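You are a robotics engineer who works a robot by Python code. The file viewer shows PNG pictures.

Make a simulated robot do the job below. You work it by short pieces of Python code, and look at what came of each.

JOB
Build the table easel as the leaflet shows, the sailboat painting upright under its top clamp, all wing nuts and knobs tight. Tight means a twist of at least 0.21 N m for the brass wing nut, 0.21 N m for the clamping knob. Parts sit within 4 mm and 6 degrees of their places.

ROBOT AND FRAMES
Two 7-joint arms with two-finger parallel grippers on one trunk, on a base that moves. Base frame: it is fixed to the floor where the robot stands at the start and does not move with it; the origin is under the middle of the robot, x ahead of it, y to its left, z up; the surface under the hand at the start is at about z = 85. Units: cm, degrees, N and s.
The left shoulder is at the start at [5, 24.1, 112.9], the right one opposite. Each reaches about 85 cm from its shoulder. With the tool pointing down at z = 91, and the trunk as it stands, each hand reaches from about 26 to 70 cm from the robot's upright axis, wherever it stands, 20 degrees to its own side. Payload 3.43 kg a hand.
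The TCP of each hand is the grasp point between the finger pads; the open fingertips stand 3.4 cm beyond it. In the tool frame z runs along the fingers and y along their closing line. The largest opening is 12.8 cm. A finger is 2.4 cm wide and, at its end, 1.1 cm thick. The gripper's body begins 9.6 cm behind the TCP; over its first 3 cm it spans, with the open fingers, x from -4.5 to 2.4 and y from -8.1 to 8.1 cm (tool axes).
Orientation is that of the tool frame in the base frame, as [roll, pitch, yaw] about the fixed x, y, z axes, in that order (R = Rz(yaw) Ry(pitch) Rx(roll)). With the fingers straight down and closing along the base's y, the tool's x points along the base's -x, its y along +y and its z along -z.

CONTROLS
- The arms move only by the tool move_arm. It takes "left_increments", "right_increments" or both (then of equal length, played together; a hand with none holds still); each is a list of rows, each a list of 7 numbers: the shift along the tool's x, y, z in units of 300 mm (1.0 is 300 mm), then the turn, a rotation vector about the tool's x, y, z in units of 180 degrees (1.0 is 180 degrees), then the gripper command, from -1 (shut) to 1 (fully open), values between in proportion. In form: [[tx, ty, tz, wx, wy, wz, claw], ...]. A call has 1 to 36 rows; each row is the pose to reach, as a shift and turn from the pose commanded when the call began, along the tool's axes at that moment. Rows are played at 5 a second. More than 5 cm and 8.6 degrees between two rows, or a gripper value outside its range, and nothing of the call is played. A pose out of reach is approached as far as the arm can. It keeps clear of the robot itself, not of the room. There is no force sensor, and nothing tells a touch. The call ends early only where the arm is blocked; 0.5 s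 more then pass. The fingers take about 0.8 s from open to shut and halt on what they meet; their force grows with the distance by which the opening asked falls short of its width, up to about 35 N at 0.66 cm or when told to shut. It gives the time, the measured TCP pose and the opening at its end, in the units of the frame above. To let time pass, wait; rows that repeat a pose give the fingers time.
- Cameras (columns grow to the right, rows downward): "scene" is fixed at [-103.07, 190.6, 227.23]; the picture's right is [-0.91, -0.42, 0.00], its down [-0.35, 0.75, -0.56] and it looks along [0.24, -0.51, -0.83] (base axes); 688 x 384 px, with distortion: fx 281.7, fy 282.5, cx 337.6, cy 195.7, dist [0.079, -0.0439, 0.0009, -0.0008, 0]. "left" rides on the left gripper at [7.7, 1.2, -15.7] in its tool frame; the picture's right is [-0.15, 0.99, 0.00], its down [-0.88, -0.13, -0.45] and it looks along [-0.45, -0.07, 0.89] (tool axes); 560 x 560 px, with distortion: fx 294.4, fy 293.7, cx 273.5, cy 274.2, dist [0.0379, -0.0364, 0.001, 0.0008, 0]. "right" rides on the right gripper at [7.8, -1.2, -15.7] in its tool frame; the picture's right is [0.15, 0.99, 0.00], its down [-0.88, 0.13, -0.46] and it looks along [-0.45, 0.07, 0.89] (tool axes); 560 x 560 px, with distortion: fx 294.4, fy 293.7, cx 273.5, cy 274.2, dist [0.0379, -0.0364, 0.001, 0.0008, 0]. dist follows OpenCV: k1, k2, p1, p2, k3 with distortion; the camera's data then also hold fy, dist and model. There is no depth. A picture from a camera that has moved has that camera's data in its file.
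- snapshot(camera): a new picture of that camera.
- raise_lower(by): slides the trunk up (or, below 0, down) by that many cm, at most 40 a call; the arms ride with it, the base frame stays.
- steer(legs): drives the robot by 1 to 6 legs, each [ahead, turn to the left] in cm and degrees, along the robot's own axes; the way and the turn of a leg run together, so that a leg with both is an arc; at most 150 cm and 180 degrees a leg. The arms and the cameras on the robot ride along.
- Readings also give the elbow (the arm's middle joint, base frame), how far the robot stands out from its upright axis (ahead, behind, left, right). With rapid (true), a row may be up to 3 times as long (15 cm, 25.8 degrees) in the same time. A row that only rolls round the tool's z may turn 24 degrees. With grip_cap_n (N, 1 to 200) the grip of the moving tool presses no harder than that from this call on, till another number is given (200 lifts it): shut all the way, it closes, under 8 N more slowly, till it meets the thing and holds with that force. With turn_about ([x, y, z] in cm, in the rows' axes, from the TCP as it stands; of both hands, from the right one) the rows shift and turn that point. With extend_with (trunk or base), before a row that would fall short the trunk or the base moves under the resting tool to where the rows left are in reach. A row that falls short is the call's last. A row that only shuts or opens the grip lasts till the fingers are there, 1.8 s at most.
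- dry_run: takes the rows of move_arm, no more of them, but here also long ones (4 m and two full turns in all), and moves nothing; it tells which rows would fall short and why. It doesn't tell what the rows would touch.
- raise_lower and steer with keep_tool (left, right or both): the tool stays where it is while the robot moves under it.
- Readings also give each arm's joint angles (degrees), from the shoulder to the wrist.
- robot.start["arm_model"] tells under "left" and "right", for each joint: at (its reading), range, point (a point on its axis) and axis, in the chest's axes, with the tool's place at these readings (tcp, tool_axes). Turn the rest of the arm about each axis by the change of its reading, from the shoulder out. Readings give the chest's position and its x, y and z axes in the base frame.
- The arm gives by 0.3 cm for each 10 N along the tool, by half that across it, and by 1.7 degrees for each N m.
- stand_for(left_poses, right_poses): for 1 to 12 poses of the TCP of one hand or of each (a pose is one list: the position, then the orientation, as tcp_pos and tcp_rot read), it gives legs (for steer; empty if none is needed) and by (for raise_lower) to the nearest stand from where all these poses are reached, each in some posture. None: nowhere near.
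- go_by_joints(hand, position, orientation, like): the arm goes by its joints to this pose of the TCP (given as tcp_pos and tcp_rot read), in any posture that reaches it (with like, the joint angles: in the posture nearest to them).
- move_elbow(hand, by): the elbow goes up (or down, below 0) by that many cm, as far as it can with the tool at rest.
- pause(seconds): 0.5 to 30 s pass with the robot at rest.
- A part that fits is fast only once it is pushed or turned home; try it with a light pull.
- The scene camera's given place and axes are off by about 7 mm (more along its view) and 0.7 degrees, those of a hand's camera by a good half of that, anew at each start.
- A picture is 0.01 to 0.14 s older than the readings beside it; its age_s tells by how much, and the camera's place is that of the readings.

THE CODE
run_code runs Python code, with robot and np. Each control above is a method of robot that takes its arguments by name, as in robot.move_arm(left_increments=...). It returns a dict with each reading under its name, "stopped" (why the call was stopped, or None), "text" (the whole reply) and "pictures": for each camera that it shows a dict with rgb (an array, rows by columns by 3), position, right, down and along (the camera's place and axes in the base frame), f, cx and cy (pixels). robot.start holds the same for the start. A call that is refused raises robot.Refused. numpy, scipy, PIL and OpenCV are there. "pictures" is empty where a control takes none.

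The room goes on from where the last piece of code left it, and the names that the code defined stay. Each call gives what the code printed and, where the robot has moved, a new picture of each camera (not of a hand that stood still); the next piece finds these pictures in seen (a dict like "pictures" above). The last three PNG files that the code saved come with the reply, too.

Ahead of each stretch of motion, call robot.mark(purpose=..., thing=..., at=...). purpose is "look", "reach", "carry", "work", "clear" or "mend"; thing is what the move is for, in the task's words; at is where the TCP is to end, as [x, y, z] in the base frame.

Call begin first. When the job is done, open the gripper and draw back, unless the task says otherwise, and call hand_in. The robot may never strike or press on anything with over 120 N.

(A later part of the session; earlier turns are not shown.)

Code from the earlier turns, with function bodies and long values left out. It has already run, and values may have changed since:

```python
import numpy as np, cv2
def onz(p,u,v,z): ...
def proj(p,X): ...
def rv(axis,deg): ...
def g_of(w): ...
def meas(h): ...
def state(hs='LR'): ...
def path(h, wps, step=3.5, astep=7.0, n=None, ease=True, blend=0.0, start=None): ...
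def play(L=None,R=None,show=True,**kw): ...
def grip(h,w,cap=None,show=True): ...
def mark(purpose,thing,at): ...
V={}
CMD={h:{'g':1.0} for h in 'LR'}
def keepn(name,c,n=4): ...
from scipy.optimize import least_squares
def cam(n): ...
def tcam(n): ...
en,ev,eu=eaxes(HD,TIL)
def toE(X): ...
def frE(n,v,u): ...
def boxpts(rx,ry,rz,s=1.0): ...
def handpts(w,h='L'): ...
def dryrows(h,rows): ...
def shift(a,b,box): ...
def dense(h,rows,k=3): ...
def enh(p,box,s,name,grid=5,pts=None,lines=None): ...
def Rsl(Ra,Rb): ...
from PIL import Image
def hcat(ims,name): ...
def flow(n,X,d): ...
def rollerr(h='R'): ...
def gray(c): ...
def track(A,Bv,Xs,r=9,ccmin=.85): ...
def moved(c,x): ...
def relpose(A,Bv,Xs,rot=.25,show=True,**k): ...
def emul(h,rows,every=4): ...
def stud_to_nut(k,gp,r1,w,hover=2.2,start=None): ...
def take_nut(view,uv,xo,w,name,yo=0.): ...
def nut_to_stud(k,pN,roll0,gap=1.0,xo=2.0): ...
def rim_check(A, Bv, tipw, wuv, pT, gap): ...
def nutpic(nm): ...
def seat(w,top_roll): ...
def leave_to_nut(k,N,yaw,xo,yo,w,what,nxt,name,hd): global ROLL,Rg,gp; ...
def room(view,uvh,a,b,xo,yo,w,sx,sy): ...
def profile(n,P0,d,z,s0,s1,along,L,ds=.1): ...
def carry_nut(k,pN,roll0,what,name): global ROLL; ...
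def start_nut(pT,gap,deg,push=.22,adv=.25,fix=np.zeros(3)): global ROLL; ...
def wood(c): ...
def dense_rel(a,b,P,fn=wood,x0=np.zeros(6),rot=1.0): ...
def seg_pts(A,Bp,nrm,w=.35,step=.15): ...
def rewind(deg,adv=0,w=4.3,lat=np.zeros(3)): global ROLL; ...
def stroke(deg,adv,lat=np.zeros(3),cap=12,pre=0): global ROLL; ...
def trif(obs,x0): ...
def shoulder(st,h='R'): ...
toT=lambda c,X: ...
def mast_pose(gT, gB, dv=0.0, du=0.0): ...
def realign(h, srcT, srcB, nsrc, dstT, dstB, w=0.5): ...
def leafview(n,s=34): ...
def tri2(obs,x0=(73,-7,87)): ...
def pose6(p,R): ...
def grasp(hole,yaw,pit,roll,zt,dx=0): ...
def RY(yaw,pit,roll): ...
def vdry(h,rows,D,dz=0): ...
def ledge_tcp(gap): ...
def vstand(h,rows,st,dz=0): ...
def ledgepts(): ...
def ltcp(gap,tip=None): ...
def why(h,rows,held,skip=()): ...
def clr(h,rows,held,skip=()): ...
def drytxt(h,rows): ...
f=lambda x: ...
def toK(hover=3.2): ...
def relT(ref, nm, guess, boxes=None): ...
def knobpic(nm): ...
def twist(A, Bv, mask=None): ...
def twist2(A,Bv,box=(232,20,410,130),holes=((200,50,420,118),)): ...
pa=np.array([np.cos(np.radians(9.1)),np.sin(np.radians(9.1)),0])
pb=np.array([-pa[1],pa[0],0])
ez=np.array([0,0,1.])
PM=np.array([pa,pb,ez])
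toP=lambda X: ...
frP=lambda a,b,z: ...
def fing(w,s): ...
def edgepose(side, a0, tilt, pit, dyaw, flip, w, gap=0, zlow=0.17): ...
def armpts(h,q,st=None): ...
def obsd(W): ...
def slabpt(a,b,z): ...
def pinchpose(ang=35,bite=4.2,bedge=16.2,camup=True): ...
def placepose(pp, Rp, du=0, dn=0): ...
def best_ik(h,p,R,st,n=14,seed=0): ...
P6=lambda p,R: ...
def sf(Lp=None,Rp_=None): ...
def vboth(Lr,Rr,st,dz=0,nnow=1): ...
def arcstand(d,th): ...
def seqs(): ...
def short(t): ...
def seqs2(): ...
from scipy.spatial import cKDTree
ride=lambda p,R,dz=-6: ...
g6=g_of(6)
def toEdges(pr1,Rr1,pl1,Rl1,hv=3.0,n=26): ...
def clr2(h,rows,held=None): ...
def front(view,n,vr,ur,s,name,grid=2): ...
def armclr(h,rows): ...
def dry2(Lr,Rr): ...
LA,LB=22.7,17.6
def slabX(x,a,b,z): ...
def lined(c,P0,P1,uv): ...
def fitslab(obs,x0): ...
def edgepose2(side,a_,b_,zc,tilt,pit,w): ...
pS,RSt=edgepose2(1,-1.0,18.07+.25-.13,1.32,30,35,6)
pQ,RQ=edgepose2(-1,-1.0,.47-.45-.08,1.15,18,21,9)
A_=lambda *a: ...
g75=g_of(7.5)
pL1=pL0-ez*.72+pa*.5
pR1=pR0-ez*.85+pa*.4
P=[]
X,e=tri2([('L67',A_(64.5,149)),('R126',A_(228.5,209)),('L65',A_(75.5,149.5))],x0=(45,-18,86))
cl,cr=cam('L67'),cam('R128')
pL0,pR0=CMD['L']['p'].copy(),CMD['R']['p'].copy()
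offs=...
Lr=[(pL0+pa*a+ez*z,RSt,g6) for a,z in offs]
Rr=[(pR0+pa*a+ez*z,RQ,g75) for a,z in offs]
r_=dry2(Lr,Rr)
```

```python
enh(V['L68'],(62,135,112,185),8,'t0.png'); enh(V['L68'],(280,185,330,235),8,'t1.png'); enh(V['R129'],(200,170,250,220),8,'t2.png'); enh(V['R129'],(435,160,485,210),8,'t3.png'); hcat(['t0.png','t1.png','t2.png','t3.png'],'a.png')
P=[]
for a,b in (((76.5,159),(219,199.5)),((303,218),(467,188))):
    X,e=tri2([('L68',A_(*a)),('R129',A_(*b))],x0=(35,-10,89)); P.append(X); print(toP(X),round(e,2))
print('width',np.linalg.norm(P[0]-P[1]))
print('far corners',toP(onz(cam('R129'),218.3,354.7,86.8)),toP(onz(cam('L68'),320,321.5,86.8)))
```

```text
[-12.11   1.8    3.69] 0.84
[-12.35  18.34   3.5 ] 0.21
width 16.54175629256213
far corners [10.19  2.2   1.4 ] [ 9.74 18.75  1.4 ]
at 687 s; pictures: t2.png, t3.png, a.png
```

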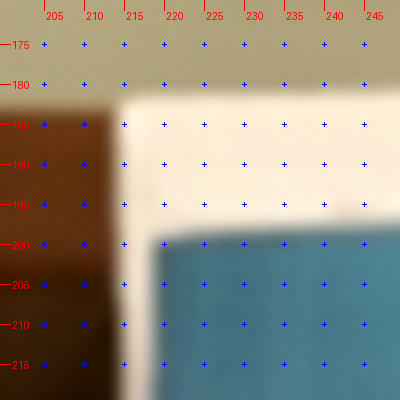

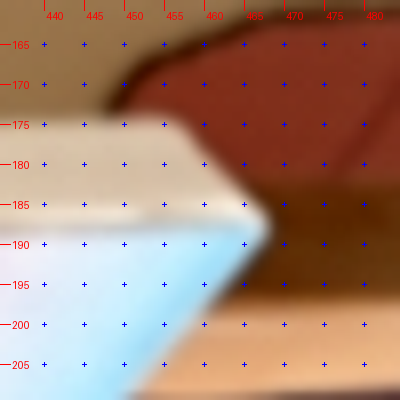

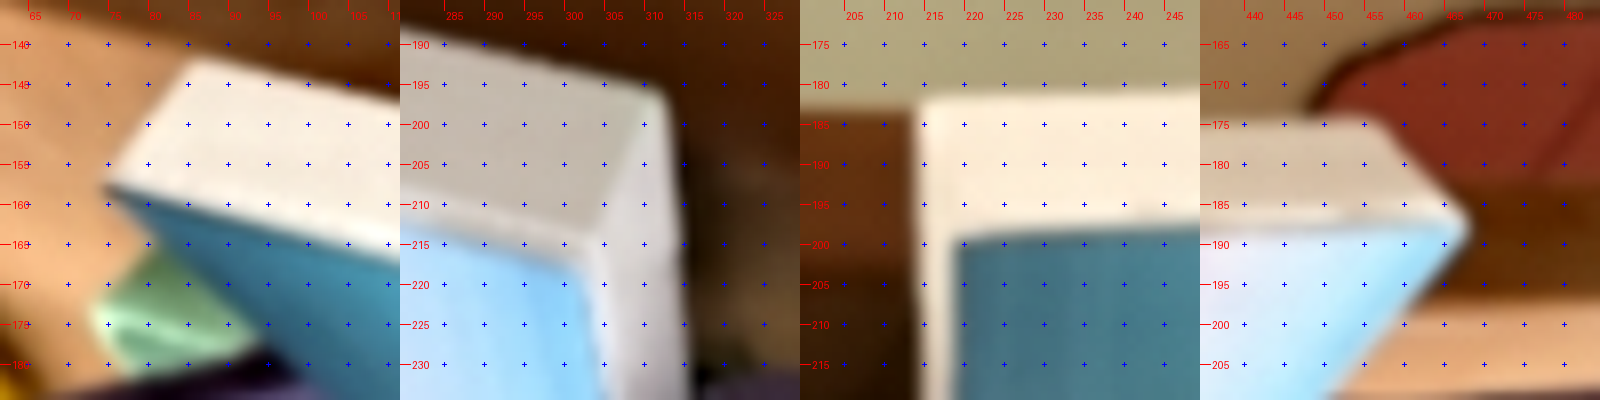

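```python
xs=np.array([10.2,1.55,1.0,5.6])   # far-sea corner a,b, yaw, slope
def slabT(x):
    Rw=rv(ez,x[2])@rv(pb,x[3]); return slabX(x,0,0,0),Rw@PM.T   # origin (near-sea underside), axes a,b,n as columns
def boxd(W,o,A,size):
    q=(W-o)@A; d=np.maximum(np.maximum(-q,q-np.array(size)),0); inside=np.minimum(q,np.array(size)-q).min(1); return np.where(inside>0,-inside,np.linalg.norm(d,axis=1))
def pinch2(x,ang=35,bite=4.3,bedge=16.0):
    o,A=slabT(x); sa,sb,sn=A.T; z=sa*np.cos(np.radians(ang))-sb*np.sin(np.radians(ang)); xx=-(sa*np.sin(np.radians(ang))+sb*np.cos(np.radians(ang)))
    return o+sb*bedge+sn*.7+z*(bite-3.4),np.array([xx,np.cross(z,xx),z]).T
def sceneclr(h,rows,x,first=0):
    o,A=slabT(x); out=[]
    for p,R,g in dense(h,rows)[3*first:]:
        w=(g+1)*6.4; W=p+np.vstack([fing(w,1),fing(w,-1),handpts(w,h)])@R.T
        out.append((boxd(W,o,A,(LA,LB,1.4)).min(),boxd(W,frP(-8.4,-60,-80.3),PM.T,(60,160,80)).min(),boxd(W,frP(-6.5,-6.6,-.3),PM.T,(.6,30.5,2.0)).min()))
    return np.array(out)
pp,Rp=pinch2(xs); print(pp,toP(pp+Rp[:,2]*3.4))
pL0,pR0=CMD['L']['p'].copy(),CMD['R']['p'].copy(); La=Rsl(RSt,Rp); g3=g_of(3.0)
pre=pp-Rp[:,2]*6.5
Lr=path('L',[(pL0+pb*1.1+ez*.1,RSt,g6),(pL0+pb*2-pa*3+ez*1.2,La(.15),g6),(pre+pb*1+ez*2.2,La(.62),g_of(4.5)),(pre,Rp,g3)],n=16,blend=.8)
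pRv=pR0-pb*6+ez*8
Rr=path('R',[(pR0-pb*1.3+ez*.2,RQ,g75),(pR0-pb*2.5+ez*3,RQ,g75),(pRv,RQ,g75)],n=16,blend=.8)
print(sceneclr('L',Lr,xs)[::3].round(1).T); print(sceneclr('R',Rr,xs)[::3].round(1).T)
print(min(cKDTree(a[0]+handpts(6,'L')@a[1].T).query(b[0]+handpts(7.5,'R')@b[1].T)[0].min() for a,b in zip(Lr,Rr)),armclr('L',Lr))
print(dry2(Lr+[(pp,Rp,g3)],Rr+Rr[-1:]))
```

```text
[33.26 -4.88 88.24] [-9.05 14.75  2.57]
[[-0.4  0.1  0.4  0.5  0.5  0.6  1.   1.4  1.9  2.2  2.3  2.1  1.9  1.7  1.6  1.5]
 [ 1.7  2.1  3.   3.6  3.9  4.2  4.5  4.9  5.4  5.8  6.   6.   5.9  5.8  5.7  5.7]
 [ 0.9  1.3  2.5  3.5  4.3  4.9  5.6  6.2  6.8  7.3  7.6  7.6  7.5  7.5  7.4  7.4]]
[[-0.4 -0.1  0.3  0.6  1.   1.5  2.1  2.7  3.4  4.1  4.8  5.5  6.2  6.9  7.6  8. ]
 [ 1.6  1.7  2.1  2.6  3.2  3.8  4.3  4.9  5.6  6.2  6.8  7.3  7.9  8.5  9.1  9.4]
 [ 0.4  0.5  0.8  1.4  1.9  2.4  3.   3.5  4.1  4.7  5.3  5.8  6.4  6.9  7.4  7.7]]
2.81189014439313 ((np.float64(9.7), 'railL', 11), array([ 37.,  -6., -91.,  97., -47., -84., 172.]))
ok
at 687 s; pictures: scene
```

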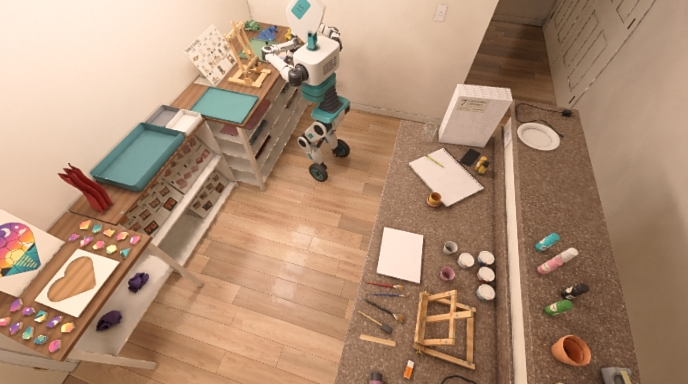

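```python
Lr=path('L',[(pL0+pb*1.4+ez*.1,RSt,g6),(pL0+pb*2.5-pa*3+ez*1.2,La(.15),g6),(pre+pb*1.2+ez*2.2,La(.62),g_of(4.5)),(pre,Rp,g3)],n=16,blend=.8)
if dry2(Lr,Rr)=='ok' and sceneclr('L',Lr,xs,first=2).min()>.4:
    mark('reach','sailboat painting',list(pp)); play(L=Lr,R=Rr,show=False); state()
    keepn('R130','right',4); keepn('L69','left',4)
    Image.fromarray(np.hstack([V['L69']['rgb'][:400],V['R130']['rgb'][:400]])).resize((1680,600),Image.BICUBIC).save('a.png')
```

```text
L pos [27.31 -1.94 88.81] rot [ -94.6   -3.1 -114.7] w 2.97 | meas-cmd [-0.08  0.2   0.05] [ 0.1  -0.04  0.07] 
   q [38.3, -6.2, -91.9, 98.5, -45.4, -85.8, 172.5] elbow [14.78, 36.34, 86.99]
R pos [ 39.29 -22.33  99.72] rot [ 160.9   19.9 -177.4] w 7.45 | meas-cmd [0.23 0.05 0.15] [-0.09  0.02  0.23] 
   q [74.3, 52.0, -43.2, 72.5, 87.8, -98.6, 2.2] elbow [5.18, -29.37, 107.04]
t 691.0 stopped None base [-11.6, 21.64, -9.1] chest [-11.68, 21.6, 111.08]
means [147.2, 161.1, 150.5, 162.4]
means [134.7, 139.8, 137.2, 144.8]
at 691 s; pictures: scene, right, left, a.png
```

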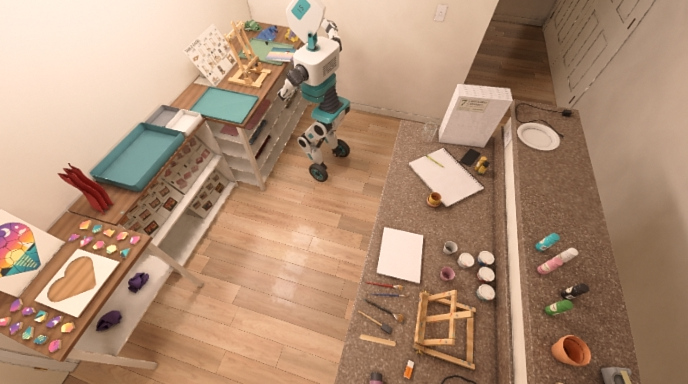

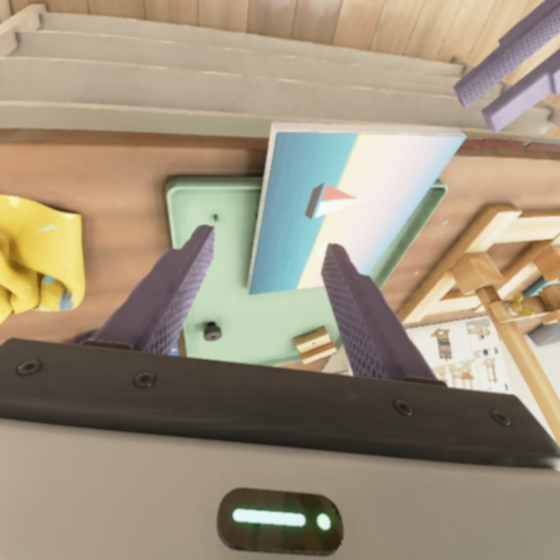

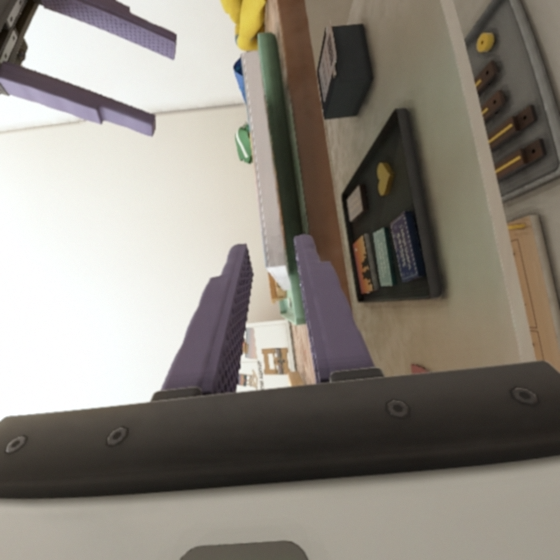

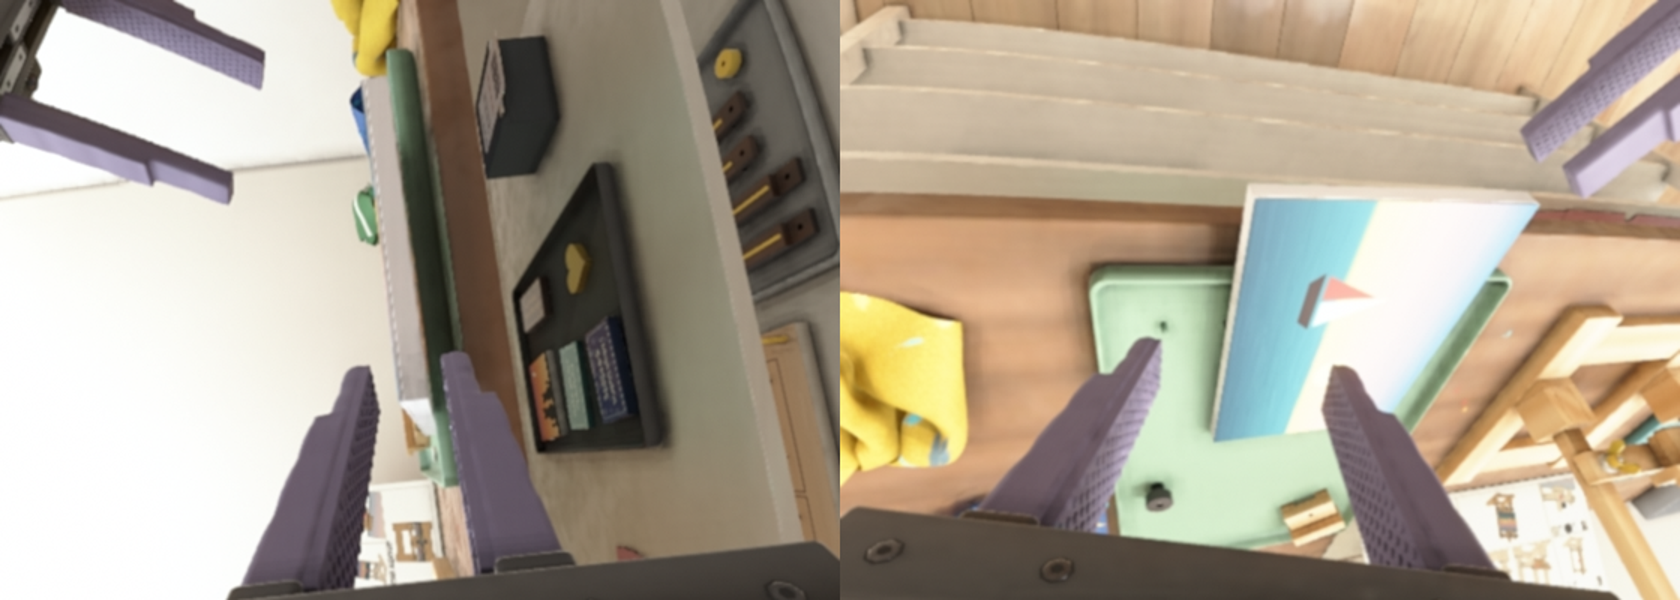

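```python
enh(V['L69'],(228,35,278,85),8,'t0.png'); enh(V['L69'],(252,245,302,295),8,'t1.png'); enh(V['R130'],(255,110,305,160),8,'t2.png'); enh(V['R130'],(435,110,485,160),8,'t3.png'); hcat(['t0.png','t1.png','t2.png','t3.png'],'a.png')
enh(V['R130'],(230,270,280,320),8,'t0.png'); enh(V['R130'],(360,235,410,285),8,'t1.png'); hcat(['t0.png','t1.png'],'b.png')
```

```text
at 691 s; pictures: t0.png, t1.png, b.png
```

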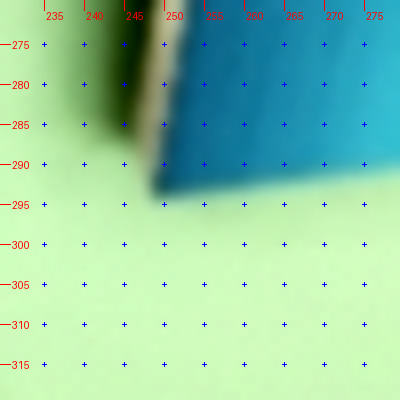

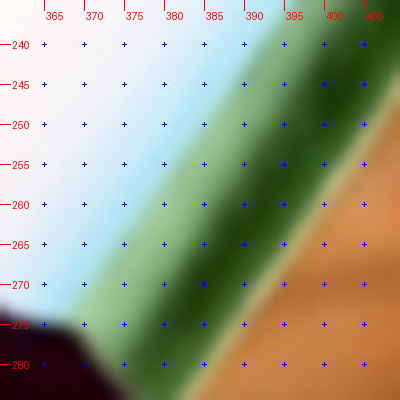

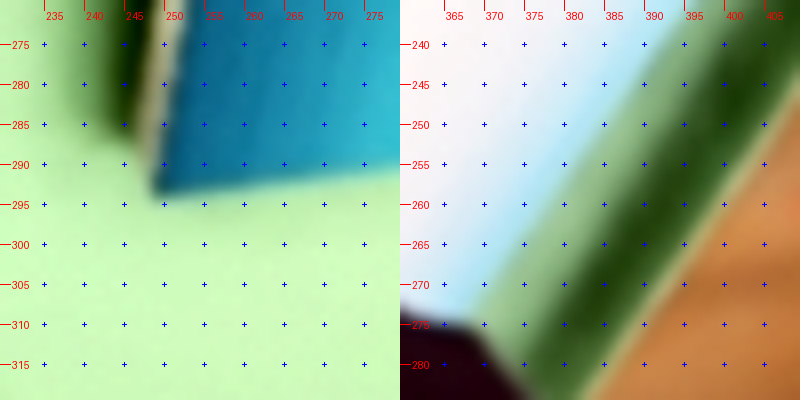

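View /workdir/runs/start0/a.png

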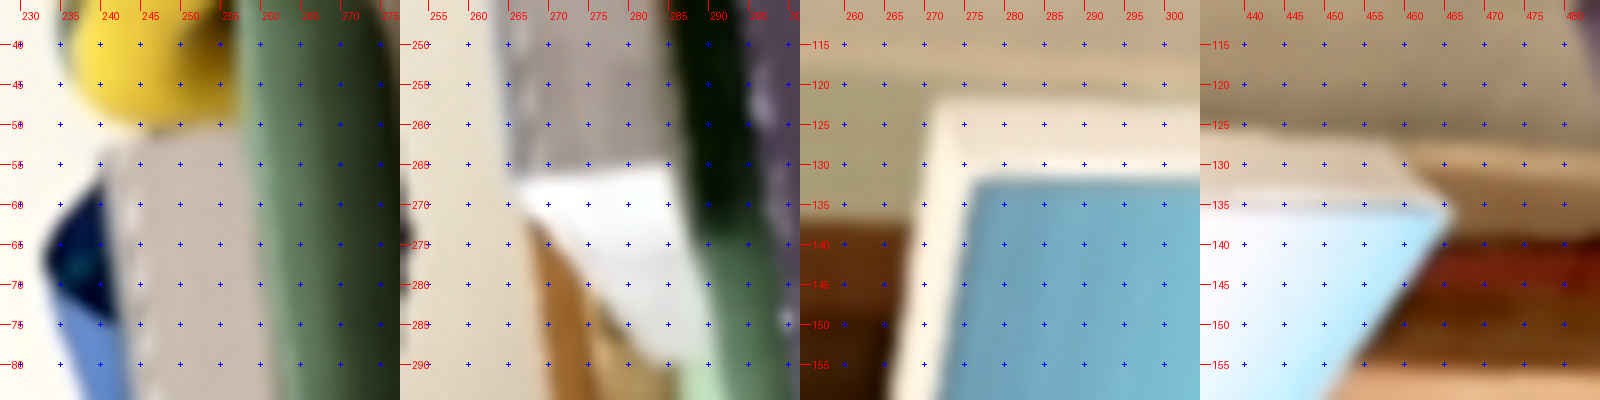

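```python
cl,cr=cam('L69'),cam('R130')
def sX(x,a,b,z):
    Rw=rv(ez,x[2])@rv(pb,x[3]); return frP(x[0],x[1],0)+Rw@(pa*(a-1)*x[4]+pb*b*x[5]+ez*z*x[6])
ob=[(cl,(0,0,1),(239.6,53)),(cl,(0,0,0),(257.6,50)),(cl,(0,1,1),(265,267)),(cl,(0,1,0),(285.8,265)),(cl,(1,1,1),(281,289.5)),
    (cr,(0,0,1),(275,130.5)),(cr,(0,0,0),(271,121.6)),(cr,(0,1,1),(466.7,135.3)),(cr,(0,1,0),(457.8,127.5)),(cr,(1,0,1),(248,294.2))]
f=lambda x:np.concatenate([proj(c,[sX(x,*k)])[0]-uv for c,k,uv in ob])
s=least_squares(f,[10.2,1.5,1,5.6,22.7,17.6,1.4]); print(s.x,s.fun.round(1).reshape(-1,2).tolist())
x7=s.x; LA,LB=x7[4],x7[5]; xs=x7[:4].copy()
t=tcam('L69'); print('near-sky corners in left tool frame',toT(cl,sX(x7,0,1,1)),toT(cl,sX(x7,0,1,0)),'near-sea',toT(cl,sX(x7,0,0,1)),toT(cl,sX(x7,0,0,0)),'far-sky',toT(cl,sX(x7,1,1,.5)),'far-sea',toT(cl,sX(x7,1,0,.5)))
print('from the left picture alone:',[onz(t,*uv,toT(cl,sX(x7,*k))[2]).round(2) for c,k,uv in ob[:4]])
```

```text
[10.19  1.51  0.69  5.71 22.71 17.74  1.5 ] [[-0.3, -0.5], [0.1, -1.1], [0.2, 0.7], [-0.2, -0.1], [2.4, 0.6], [1.0, 1.3], [0.2, -0.6], [-0.4, 0.6], [-1.2, -0.6], [0.3, 0.1]]
near-sky corners in left tool frame [-1.45 -0.81  4.74] [-1.45  0.69  4.74] near-sea [13.14 -0.82 14.83] [13.15  0.68 14.82] far-sky [-14.36   0.01  23.43] far-sea [ 0.24  0.01 33.51]
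from the left picture alone: [array([13.11, -0.8 , 14.83]), array([13.08,  0.67, 14.82]), array([-1.4 , -0.82,  4.74]), array([-1.46,  0.7 ,  4.74])]
at 691 s; pictures: none, as the robot has not moved
```

```python
Rp=CMD['L']['R'].copy(); p0=CMD['L']['p'].copy(); pg=p0+Rp@np.array([0.1,-.06,6.35])
rows=path('L',[(pg,Rp,g3)],n=5); print(sceneclr('L',rows,xs).min(0))
if dryrows('L',rows):
    play(L=rows,show=False,grip_cap_n=200); state('L'); keepn('L70','left',3); keepn('R131','right',3)
    e_=np.linalg.norm(meas('L')[0]-CMD['L']['p'])
    print('slab in right cam',shift(V['R130'],V['R131'],(255,115,370,290)))
    if e_<.5:
        grip('L',0,show=False); state('L'); keepn('L71','left',4); keepn('R132','right',4); V['L71']['loaded']=True
        Image.fromarray(np.hstack([V['L71']['rgb'][:400],V['R132']['rgb'][:400]])).resize((1680,600),Image.BICUBIC).save('a.png')
```

```text
[0.76 0.48 2.2 ]
L pos [33.   -4.61 88.3 ] rot [ -94.6   -3.1 -114.7] w 2.97 | meas-cmd [-0.09  0.3  -0.02] [ 0.1  -0.04  0.07] 
   q [37.9, -8.9, -83.4, 87.2, -45.4, -73.6, 172.4] elbow [14.59, 34.88, 87.22]
t 692.4 stopped None base [-11.6, 21.64, -9.1] chest [-11.69, 21.61, 111.09]
means [136.2, 133.8, 134.7]
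means [150.6, 157.3, 159.1]
slab in right cam (array([-0.05, -0.15], dtype=float32), 0.998)
L pos [32.99 -4.61 88.27] rot [ -94.9   -3.  -114.7] w 1.08 | meas-cmd [-0.1   0.3  -0.05] [0.32 0.19 0.05] 
   q [37.9, -8.9, -83.3, 87.3, -45.1, -73.7, 172.2] elbow [14.59, 34.88, 87.22]
t 693.4 stopped None base [-11.6, 21.64, -9.1] chest [-11.67, 21.6, 111.09]
means [137.0, 131.2, 144.6, 137.2]
means [161.3, 167.2, 162.6, 166.1]
at 693 s; pictures: scene, left, a.png
```

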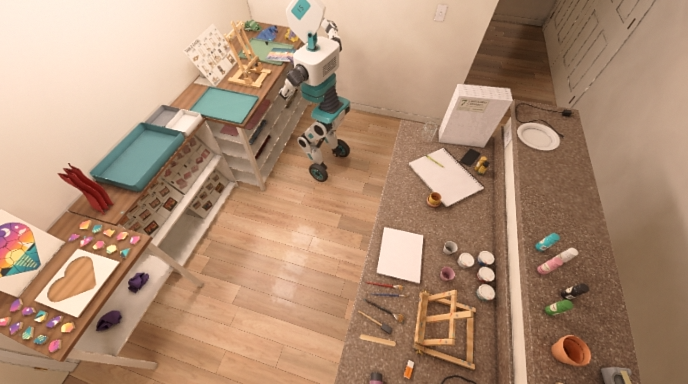

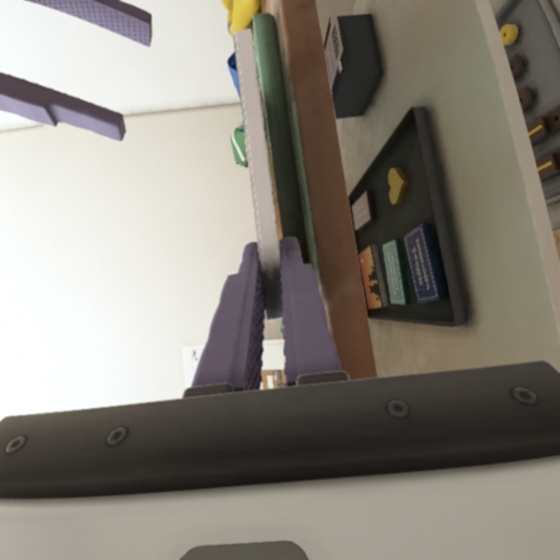

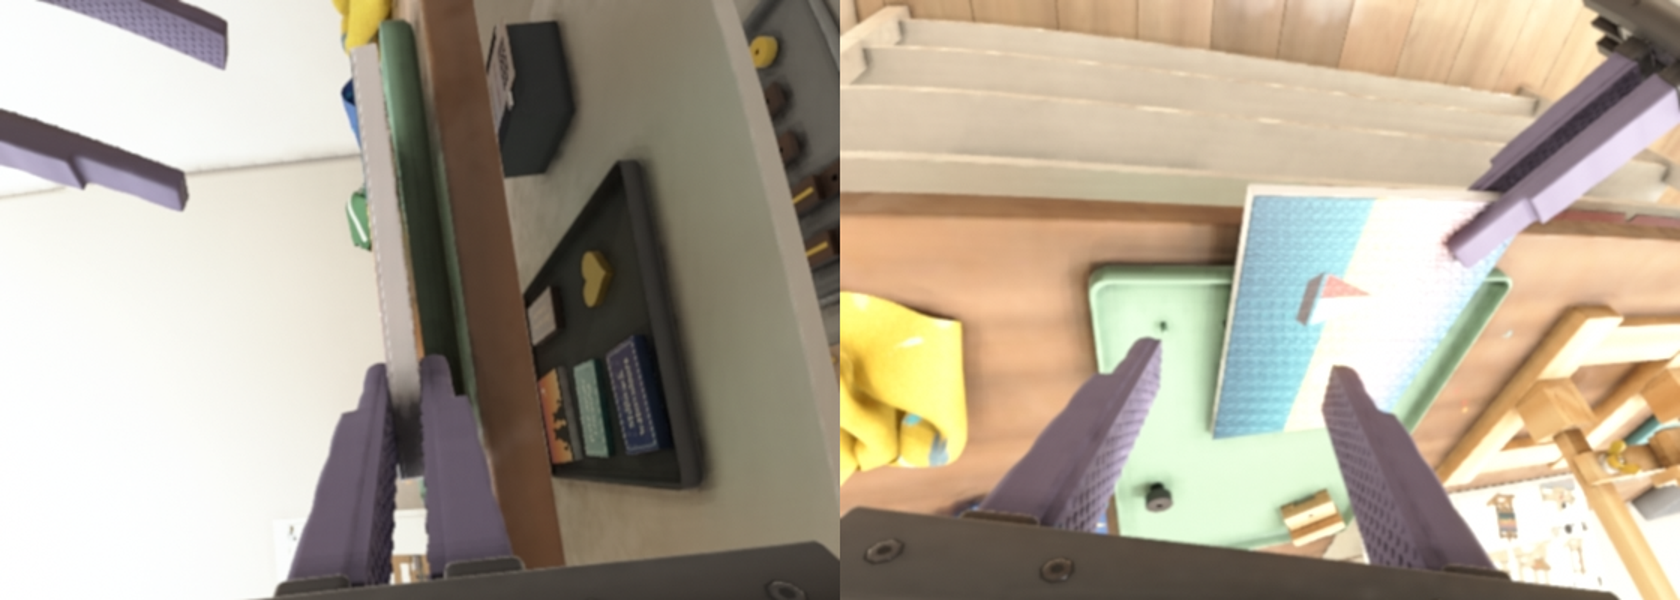

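```python
c=cam('L71'); o,A=slabT(xs); oT=toT(c,o); AT=c['tR'].T@A; print(oT,AT.round(3))
t=tcam('L71'); print(proj(t,[oT+AT@[0,0,.75],oT+AT@[0,LB,.75]]))
# after the pinch the slab lies on the tool's mid-plane
a35=np.arctan2(-AT[0,0],AT[2,0]); AT=np.array([[-np.sin(a35),0,np.cos(a35)],[-np.cos(a35),0,-np.sin(a35)],[0,-1,0]]).T; oT[1]=.75; print(np.degrees(a35),np.linalg.det(AT))
SP=oT+boxpts((0,LA),(0,LB),(0,1.5),1.5)@AT.T
tilt=1.4
def placeL(dn=0,dv=0,du=0,lean=0,rot=tilt,nb=-2.68,nt=-2.45):
    # painting's back on the mast, bottom edge on the shelf; lean: degrees forward about the bottom edge
    th=np.degrees(np.arctan2(nt-nb,18))-lean
    W=rv(en,rot)@rv(ev,th)@np.array([-ev,eu,-en]).T
    bc=frE(nb+dn,.12+dv,7.5+du); o_=bc-W[:,0]*LA/2; R=W@AT.T; return o_-R@oT,R
pl,Rl=placeL(); print(pl,toE(pl)); cs=lambda p,R:np.array([toE(p+R@(oT+AT@np.array(k))) for k in [(0,0,0),(LA,0,0),(0,LB,0),(LA,LB,0),(0,0,1.5)]]); print(cs(pl,Rl))
ppre,Rpre=placeL(dn=-5,du=2.5)
p0=CMD['L']['p'].copy(); Rp=CMD['L']['R'].copy(); Rm=Rsl(Rp,Rpre)
Lr=path('L',[(p0+[-.3,0,4],Rp,-1),(p0+[-1,3,11],Rm(.12),-1),(np.array([33,9,108.]),Rm(.45),-1),(np.array([37,26,116.]),Rm(.85),-1),(ppre,Rpre,-1)],blend=2.5,n=26)
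pRv=CMD['R']['p'].copy(); Rlook=RY(46,75,0); Ra=Rsl(RQ,Rlook)
Rr=path('R',[(np.array([35,-33,104.]),Ra(.2),g75),(np.array([27,-28,103.]),Ra(.6),g75),(np.array([26,-14,101.]),Ra(.9),g75),(np.array([29,1,100.]),Rlook,g75)],blend=3,n=26)
def pair(Lr,Rr):
    out=[]
    for a,b in zip(Lr,Rr):
        S_=a[0]+SP@a[1].T; HL=a[0]+handpts(1.5,'L')@a[1].T; HR=b[0]+handpts(7.5,'R')@b[1].T
        out.append((S_[:,2].min(),obsd(S_)[0],obsd(HL)[0],cKDTree(HR).query(np.vstack([S_,HL]))[0].min(),S_[:,0].min()))
    return np.array(out)
np.set_printoptions(linewidth=200); print(pair(Lr,Rr).round(0).T); print(dry2(Lr,Rr)); print(armclr('L',Lr))
```

```text
[13.2   0.62  8.55] [[-0.57 -0.82 -0.  ]
 [-0.    0.01 -1.  ]
 [ 0.82 -0.57 -0.  ]]
[[239.23  28.12]
 [275.85 315.63]]
34.637731921446836 0.9999999999999999
[ 48.81  38.22 115.79] [-3.23 10.62 23.49]
[[ -2.68  11.47   7.78]
 [ -2.68 -11.23   7.22]
 [ -2.45  11.04  25.51]
 [ -2.45 -11.66  24.96]
 [ -4.18  11.47   7.8 ]]
[[ 87.  90.  92.  95.  96.  97.  97.  98.  98.  98.  98.  99.  99.  99.  99. 100. 100. 100. 101. 101. 102. 102. 103. 103. 103. 103.]
 [ 15.  15.  15.  15.  15.  15.  15.  15.  16.  16.  16.  15.  15.  14.  13.  12.  11.  10.   9.   8.   7.   6.   5.   4.   3.   2.]
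 [ 16.  16.  14.  13.  12.  11.  11.  12.  13.  12.  11.  10.  10.  10.   9.   9.   8.   7.   4.   3.   1.   1.   3.   2.   1.   1.]
 [  7.   6.   6.   7.   7.   9.  10.  11.  12.  13.  14.  15.  15.  15.  16.  16.  15.  15.  15.  14.  15.  15.  16.  17.  17.  17.]
 [ 32.  32.  32.  32.  32.  31.  30.  29.  29.  28.  28.  28.  28.  28.  28.  28.  29.  30.  31.  32.  33.  35.  36.  38.  40.  40.]]
ok
((np.float64(8.4), 'nLU', 20), array([105.,  52., -71.,  65., 135., -93., -36.]))
at 693 s; pictures: scene
```

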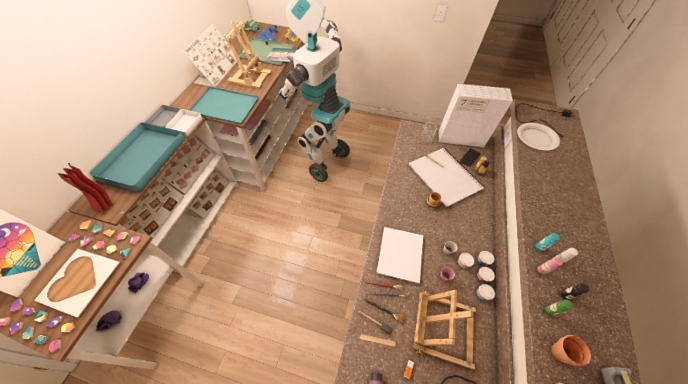

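```python
ppre,Rpre=placeL(dn=-4.5,du=1.4); Rm=Rsl(Rp,Rpre)
Lr=path('L',[(p0+[-.3,0,4],Rp,-1),(p0+[-1,3,11],Rm(.12),-1),(np.array([32,9,108.]),Rm(.45),-1),(np.array([33.5,25,115.5]),Rm(.85),-1),(ppre-en*5+ev*.5+eu*.7,Rpre,-1),(ppre,Rpre,-1)],blend=2.5,n=28)
Rr=path('R',[(np.array([35,-33,104.]),Ra(.2),g75),(np.array([27,-28,103.]),Ra(.6),g75),(np.array([26,-14,101.]),Ra(.9),g75),(np.array([29,1,100.]),Rlook,g75)],blend=3,n=28)
print(pair(Lr,Rr).round(1).T); r_=dry2(Lr,Rr); print(r_); why('L',Lr,None)
if r_=='ok':
    mark('carry','sailboat painting',list(pl)); play(L=Lr[:3],R=Rr[:3],show=False); state()
    keepn('L72','left',3); keepn('R133','right',3); V['L72']['loaded']=True
    enh(V['L71'],(220,10,280,70),6,'t0.png'); enh(V['L72'],(220,10,280,70),6,'t1.png'); enh(V['L71'],(245,280,305,340),6,'t2.png'); enh(V['L72'],(245,280,305,340),6,'t3.png'); hcat(['t0.png','t1.png','t2.png','t3.png'],'a.png')
```

```text
[[ 86.8  89.5  92.3  94.5  95.7  96.6  97.2  97.7  98.   98.2  98.4  98.6  98.8  99.   99.1  99.3  99.6  99.9 100.3 100.7 101.4 102.  102.5 102.8 102.9 103.  102.4 102.1]
 [ 15.   14.6  14.8  14.8  15.   15.2  15.4  15.6  15.8  16.   16.1  16.   15.9  15.2  14.5  13.9  13.4  12.9  12.4  11.9  11.   10.    8.6   6.9   5.8   4.5   2.7   1.8]
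 [ 16.   16.   14.5  13.1  12.1  11.6  11.6  12.2  13.2  12.7  11.6  11.2  11.4  11.7  11.3  10.8  10.6   9.4   7.7   6.    4.8   3.8   3.5   3.8   4.6   3.2   2.    1.7]
 [  7.5   5.5   5.4   6.3   7.    8.2   9.6  11.   12.3  13.3  14.   14.5  14.8  15.   15.   14.8  14.4  13.9  13.4  13.3  13.6  14.2  14.9  15.5  16.3  17.1  17.5  17.4]
 [ 32.1  31.9  31.8  31.8  31.6  30.6  29.6  28.7  28.   27.3  26.8  26.4  26.1  26.   25.9  26.   26.3  26.7  27.5  28.4  29.5  30.7  32.3  34.2  36.   37.8  39.6  40.5]]
ok
   nLU (np.float64(1.7), 27, 'hand', array([-1.2,  3.1, -2.1]))
   cbu (np.float64(3.1), 27, 'hand', array([-1.2,  3.1, -2.1]))
   stuL (np.float64(3.6), 27, 'hand', array([-1.2,  3.1, -2.1]))
   upL (np.float64(4.2), 27, 'hand', array([-1.2,  3.1,  0. ]))
   mast (np.float64(6.7), 27, 'hand', array([-1.2,  1.7,  3.4]))
L pos [32.55 -3.19 94.83] rot [ -94.     0.6 -118.6] w 1.08 | meas-cmd [0.02 0.2  0.  ] [ 0.01  0.25 -0.06] 
   q [35.9, -6.7, -75.4, 100.5, -41.7, -72.1, 154.3] elbow [14.28, 36.35, 86.7]
R pos [ 37.25 -26.87 101.62] rot [ 160.1   24.5 -175.7] w 7.45 | meas-cmd [-0.11 -0.05  0.2 ] [0.07 0.12 0.11] 
   q [73.8, 57.0, -39.6, 69.9, 90.9, -98.9, -6.8] elbow [2.69, -30.72, 107.38]
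t 694.5 stopped None base [-11.6, 21.65, -9.1] chest [-11.67, 21.59, 111.07]
means [134.7, 130.6, 135.4]
means [160.4, 158.2, 153.3]
at 694 s; pictures: scene, right, left, t2.png, t3.png, a.png
```

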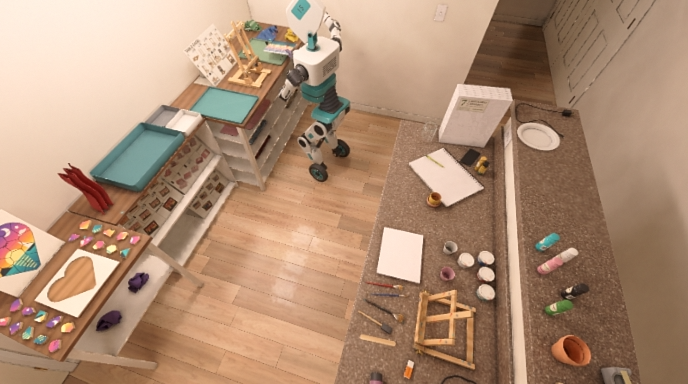

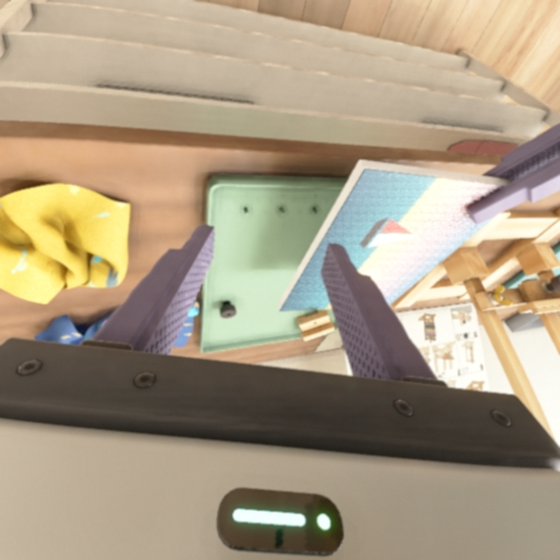

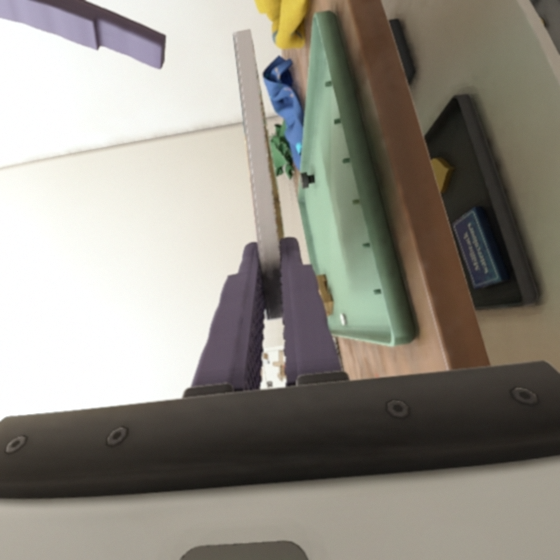

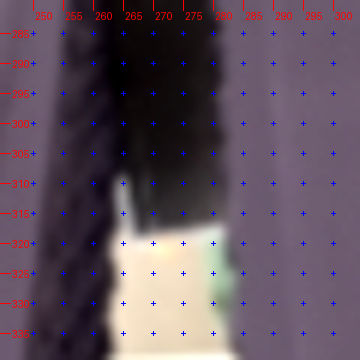

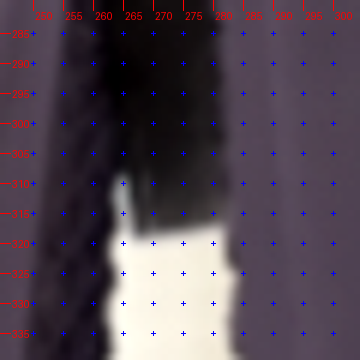

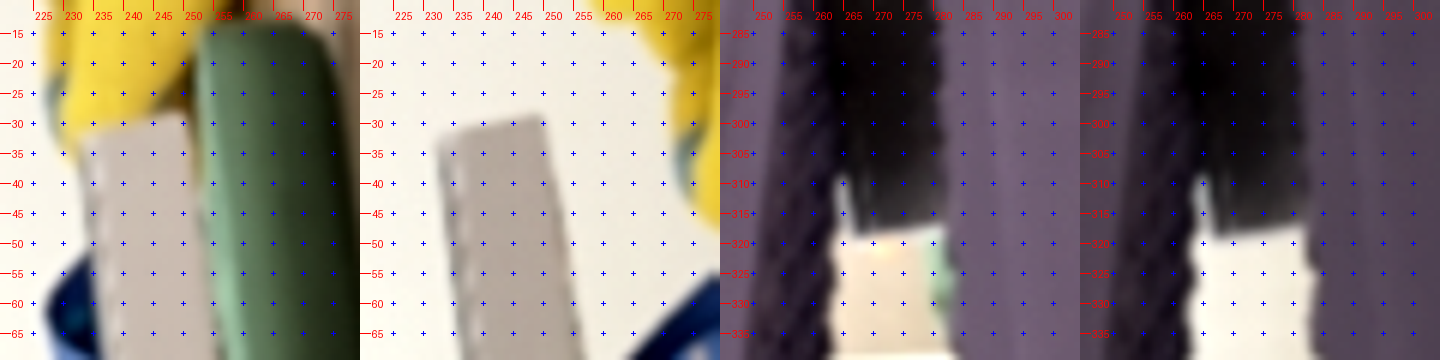

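```python
r_=dry2(Lr[3:],Rr[3:]); print(r_)
if r_=='ok':
    play(L=Lr[3:],R=Rr[3:],show=False); state()
    keepn('L73','left',4); keepn('R134','right',5); V['L73']['loaded']=True
    Image.fromarray(np.hstack([V['L73']['rgb'][:400],V['R134']['rgb'][:400]])).resize((1680,600),Image.BICUBIC).save('a.png')
    print('in hand',shift(V['L72'],V['L73'],(262,300,284,325)))
```

```text
ok
L pos [ 44.75  37.7  117.96] rot [-159.4   51.9  115.2] w 1.08 | meas-cmd [ 0.    0.11 -0.14] [ 0.26 -0.16 -0.24] 
   q [102.6, 52.0, -68.2, 65.0, 132.8, -93.1, -36.8] elbow [20.41, 64.43, 116.07]
R pos [ 28.97   1.14 100.17] rot [-179.5   74.9 -133.7] w 7.45 | meas-cmd [-0.03  0.14  0.17] [-0.16 -0.02 -0.18] 
   q [48.9, 82.3, -57.4, 135.0, 96.1, -13.4, -16.1] elbow [-10.36, -33.97, 108.12]
t 700.0 stopped None base [-11.6, 21.64, -9.1] chest [-11.68, 21.67, 110.83]
means [177.5, 174.4, 177.4, 168.2]
means [164.0, 163.2, 154.9, 160.3, 141.2]
in hand (array([ 0.42, -1.02], dtype=float32), 0.766)
at 700 s; pictures: scene, right, left, a.png
```

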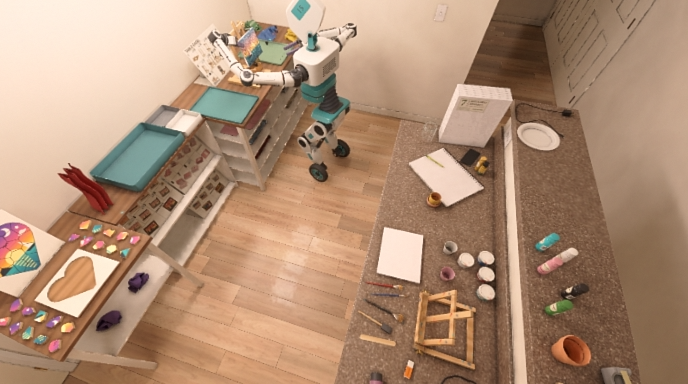

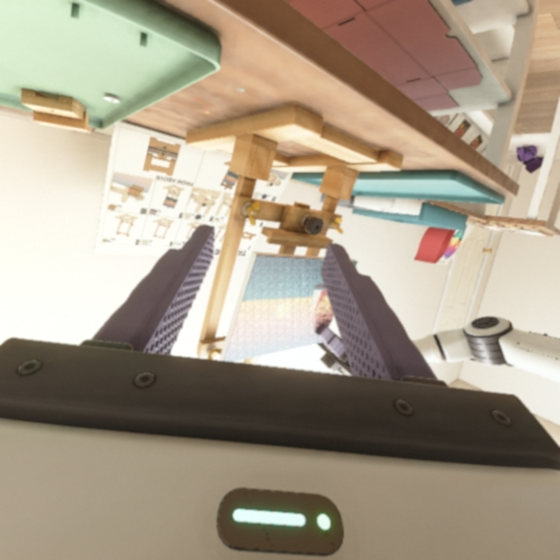

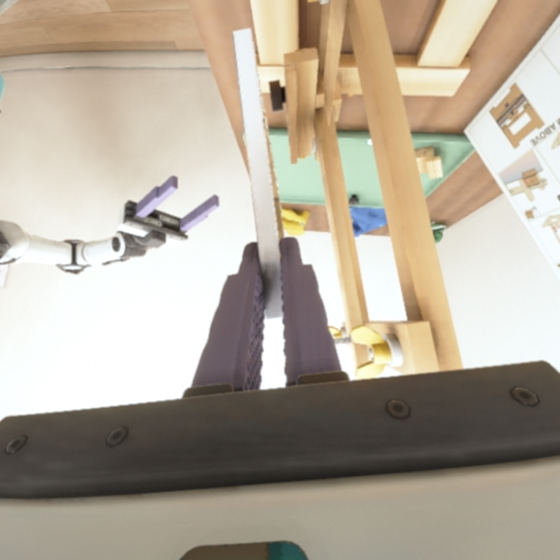

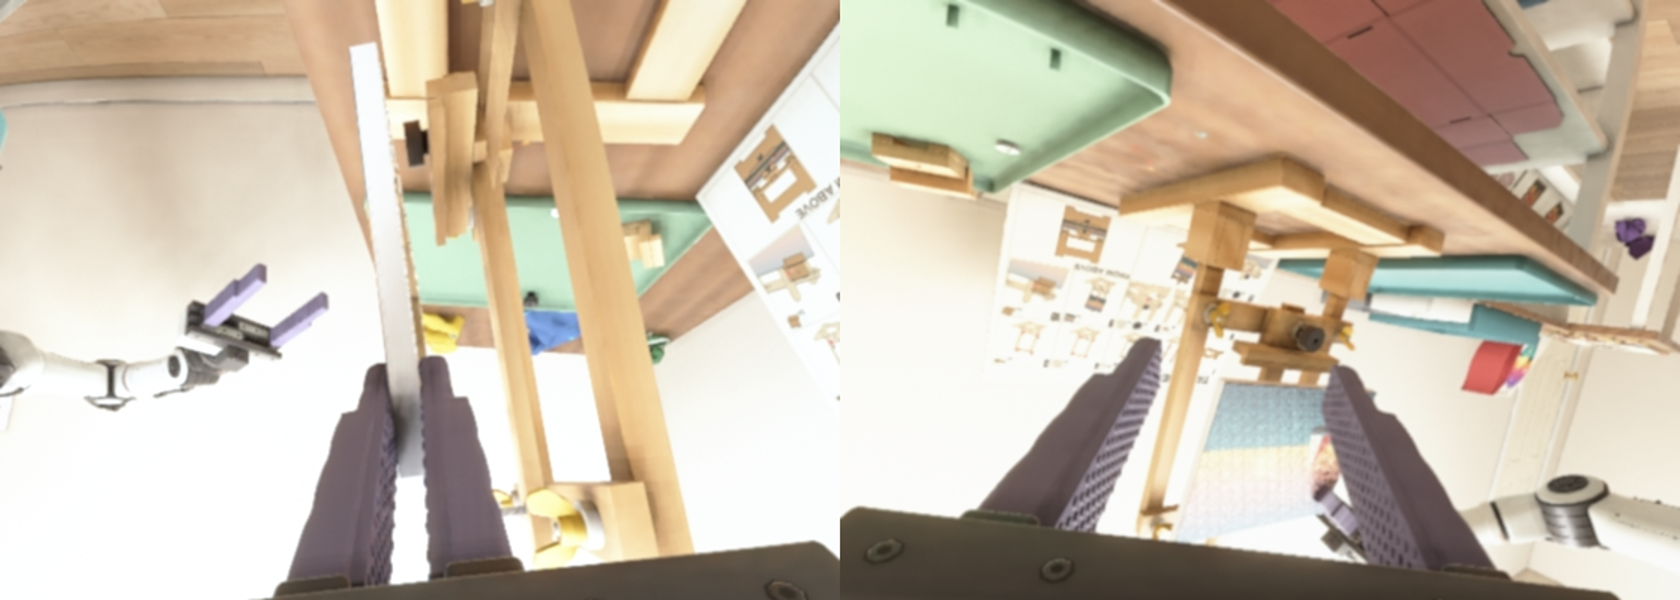

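```python
enh(V['L73'],(225,20,345,180),7,'a.png',grid=10); enh(V['R134'],(205,190,355,370),7,'b.png',grid=10)
enh(V['L73'],(300,300,440,385),8,'t0.png',grid=10)
```

```text
at 700 s; pictures: a.png, b.png, t0.png
```

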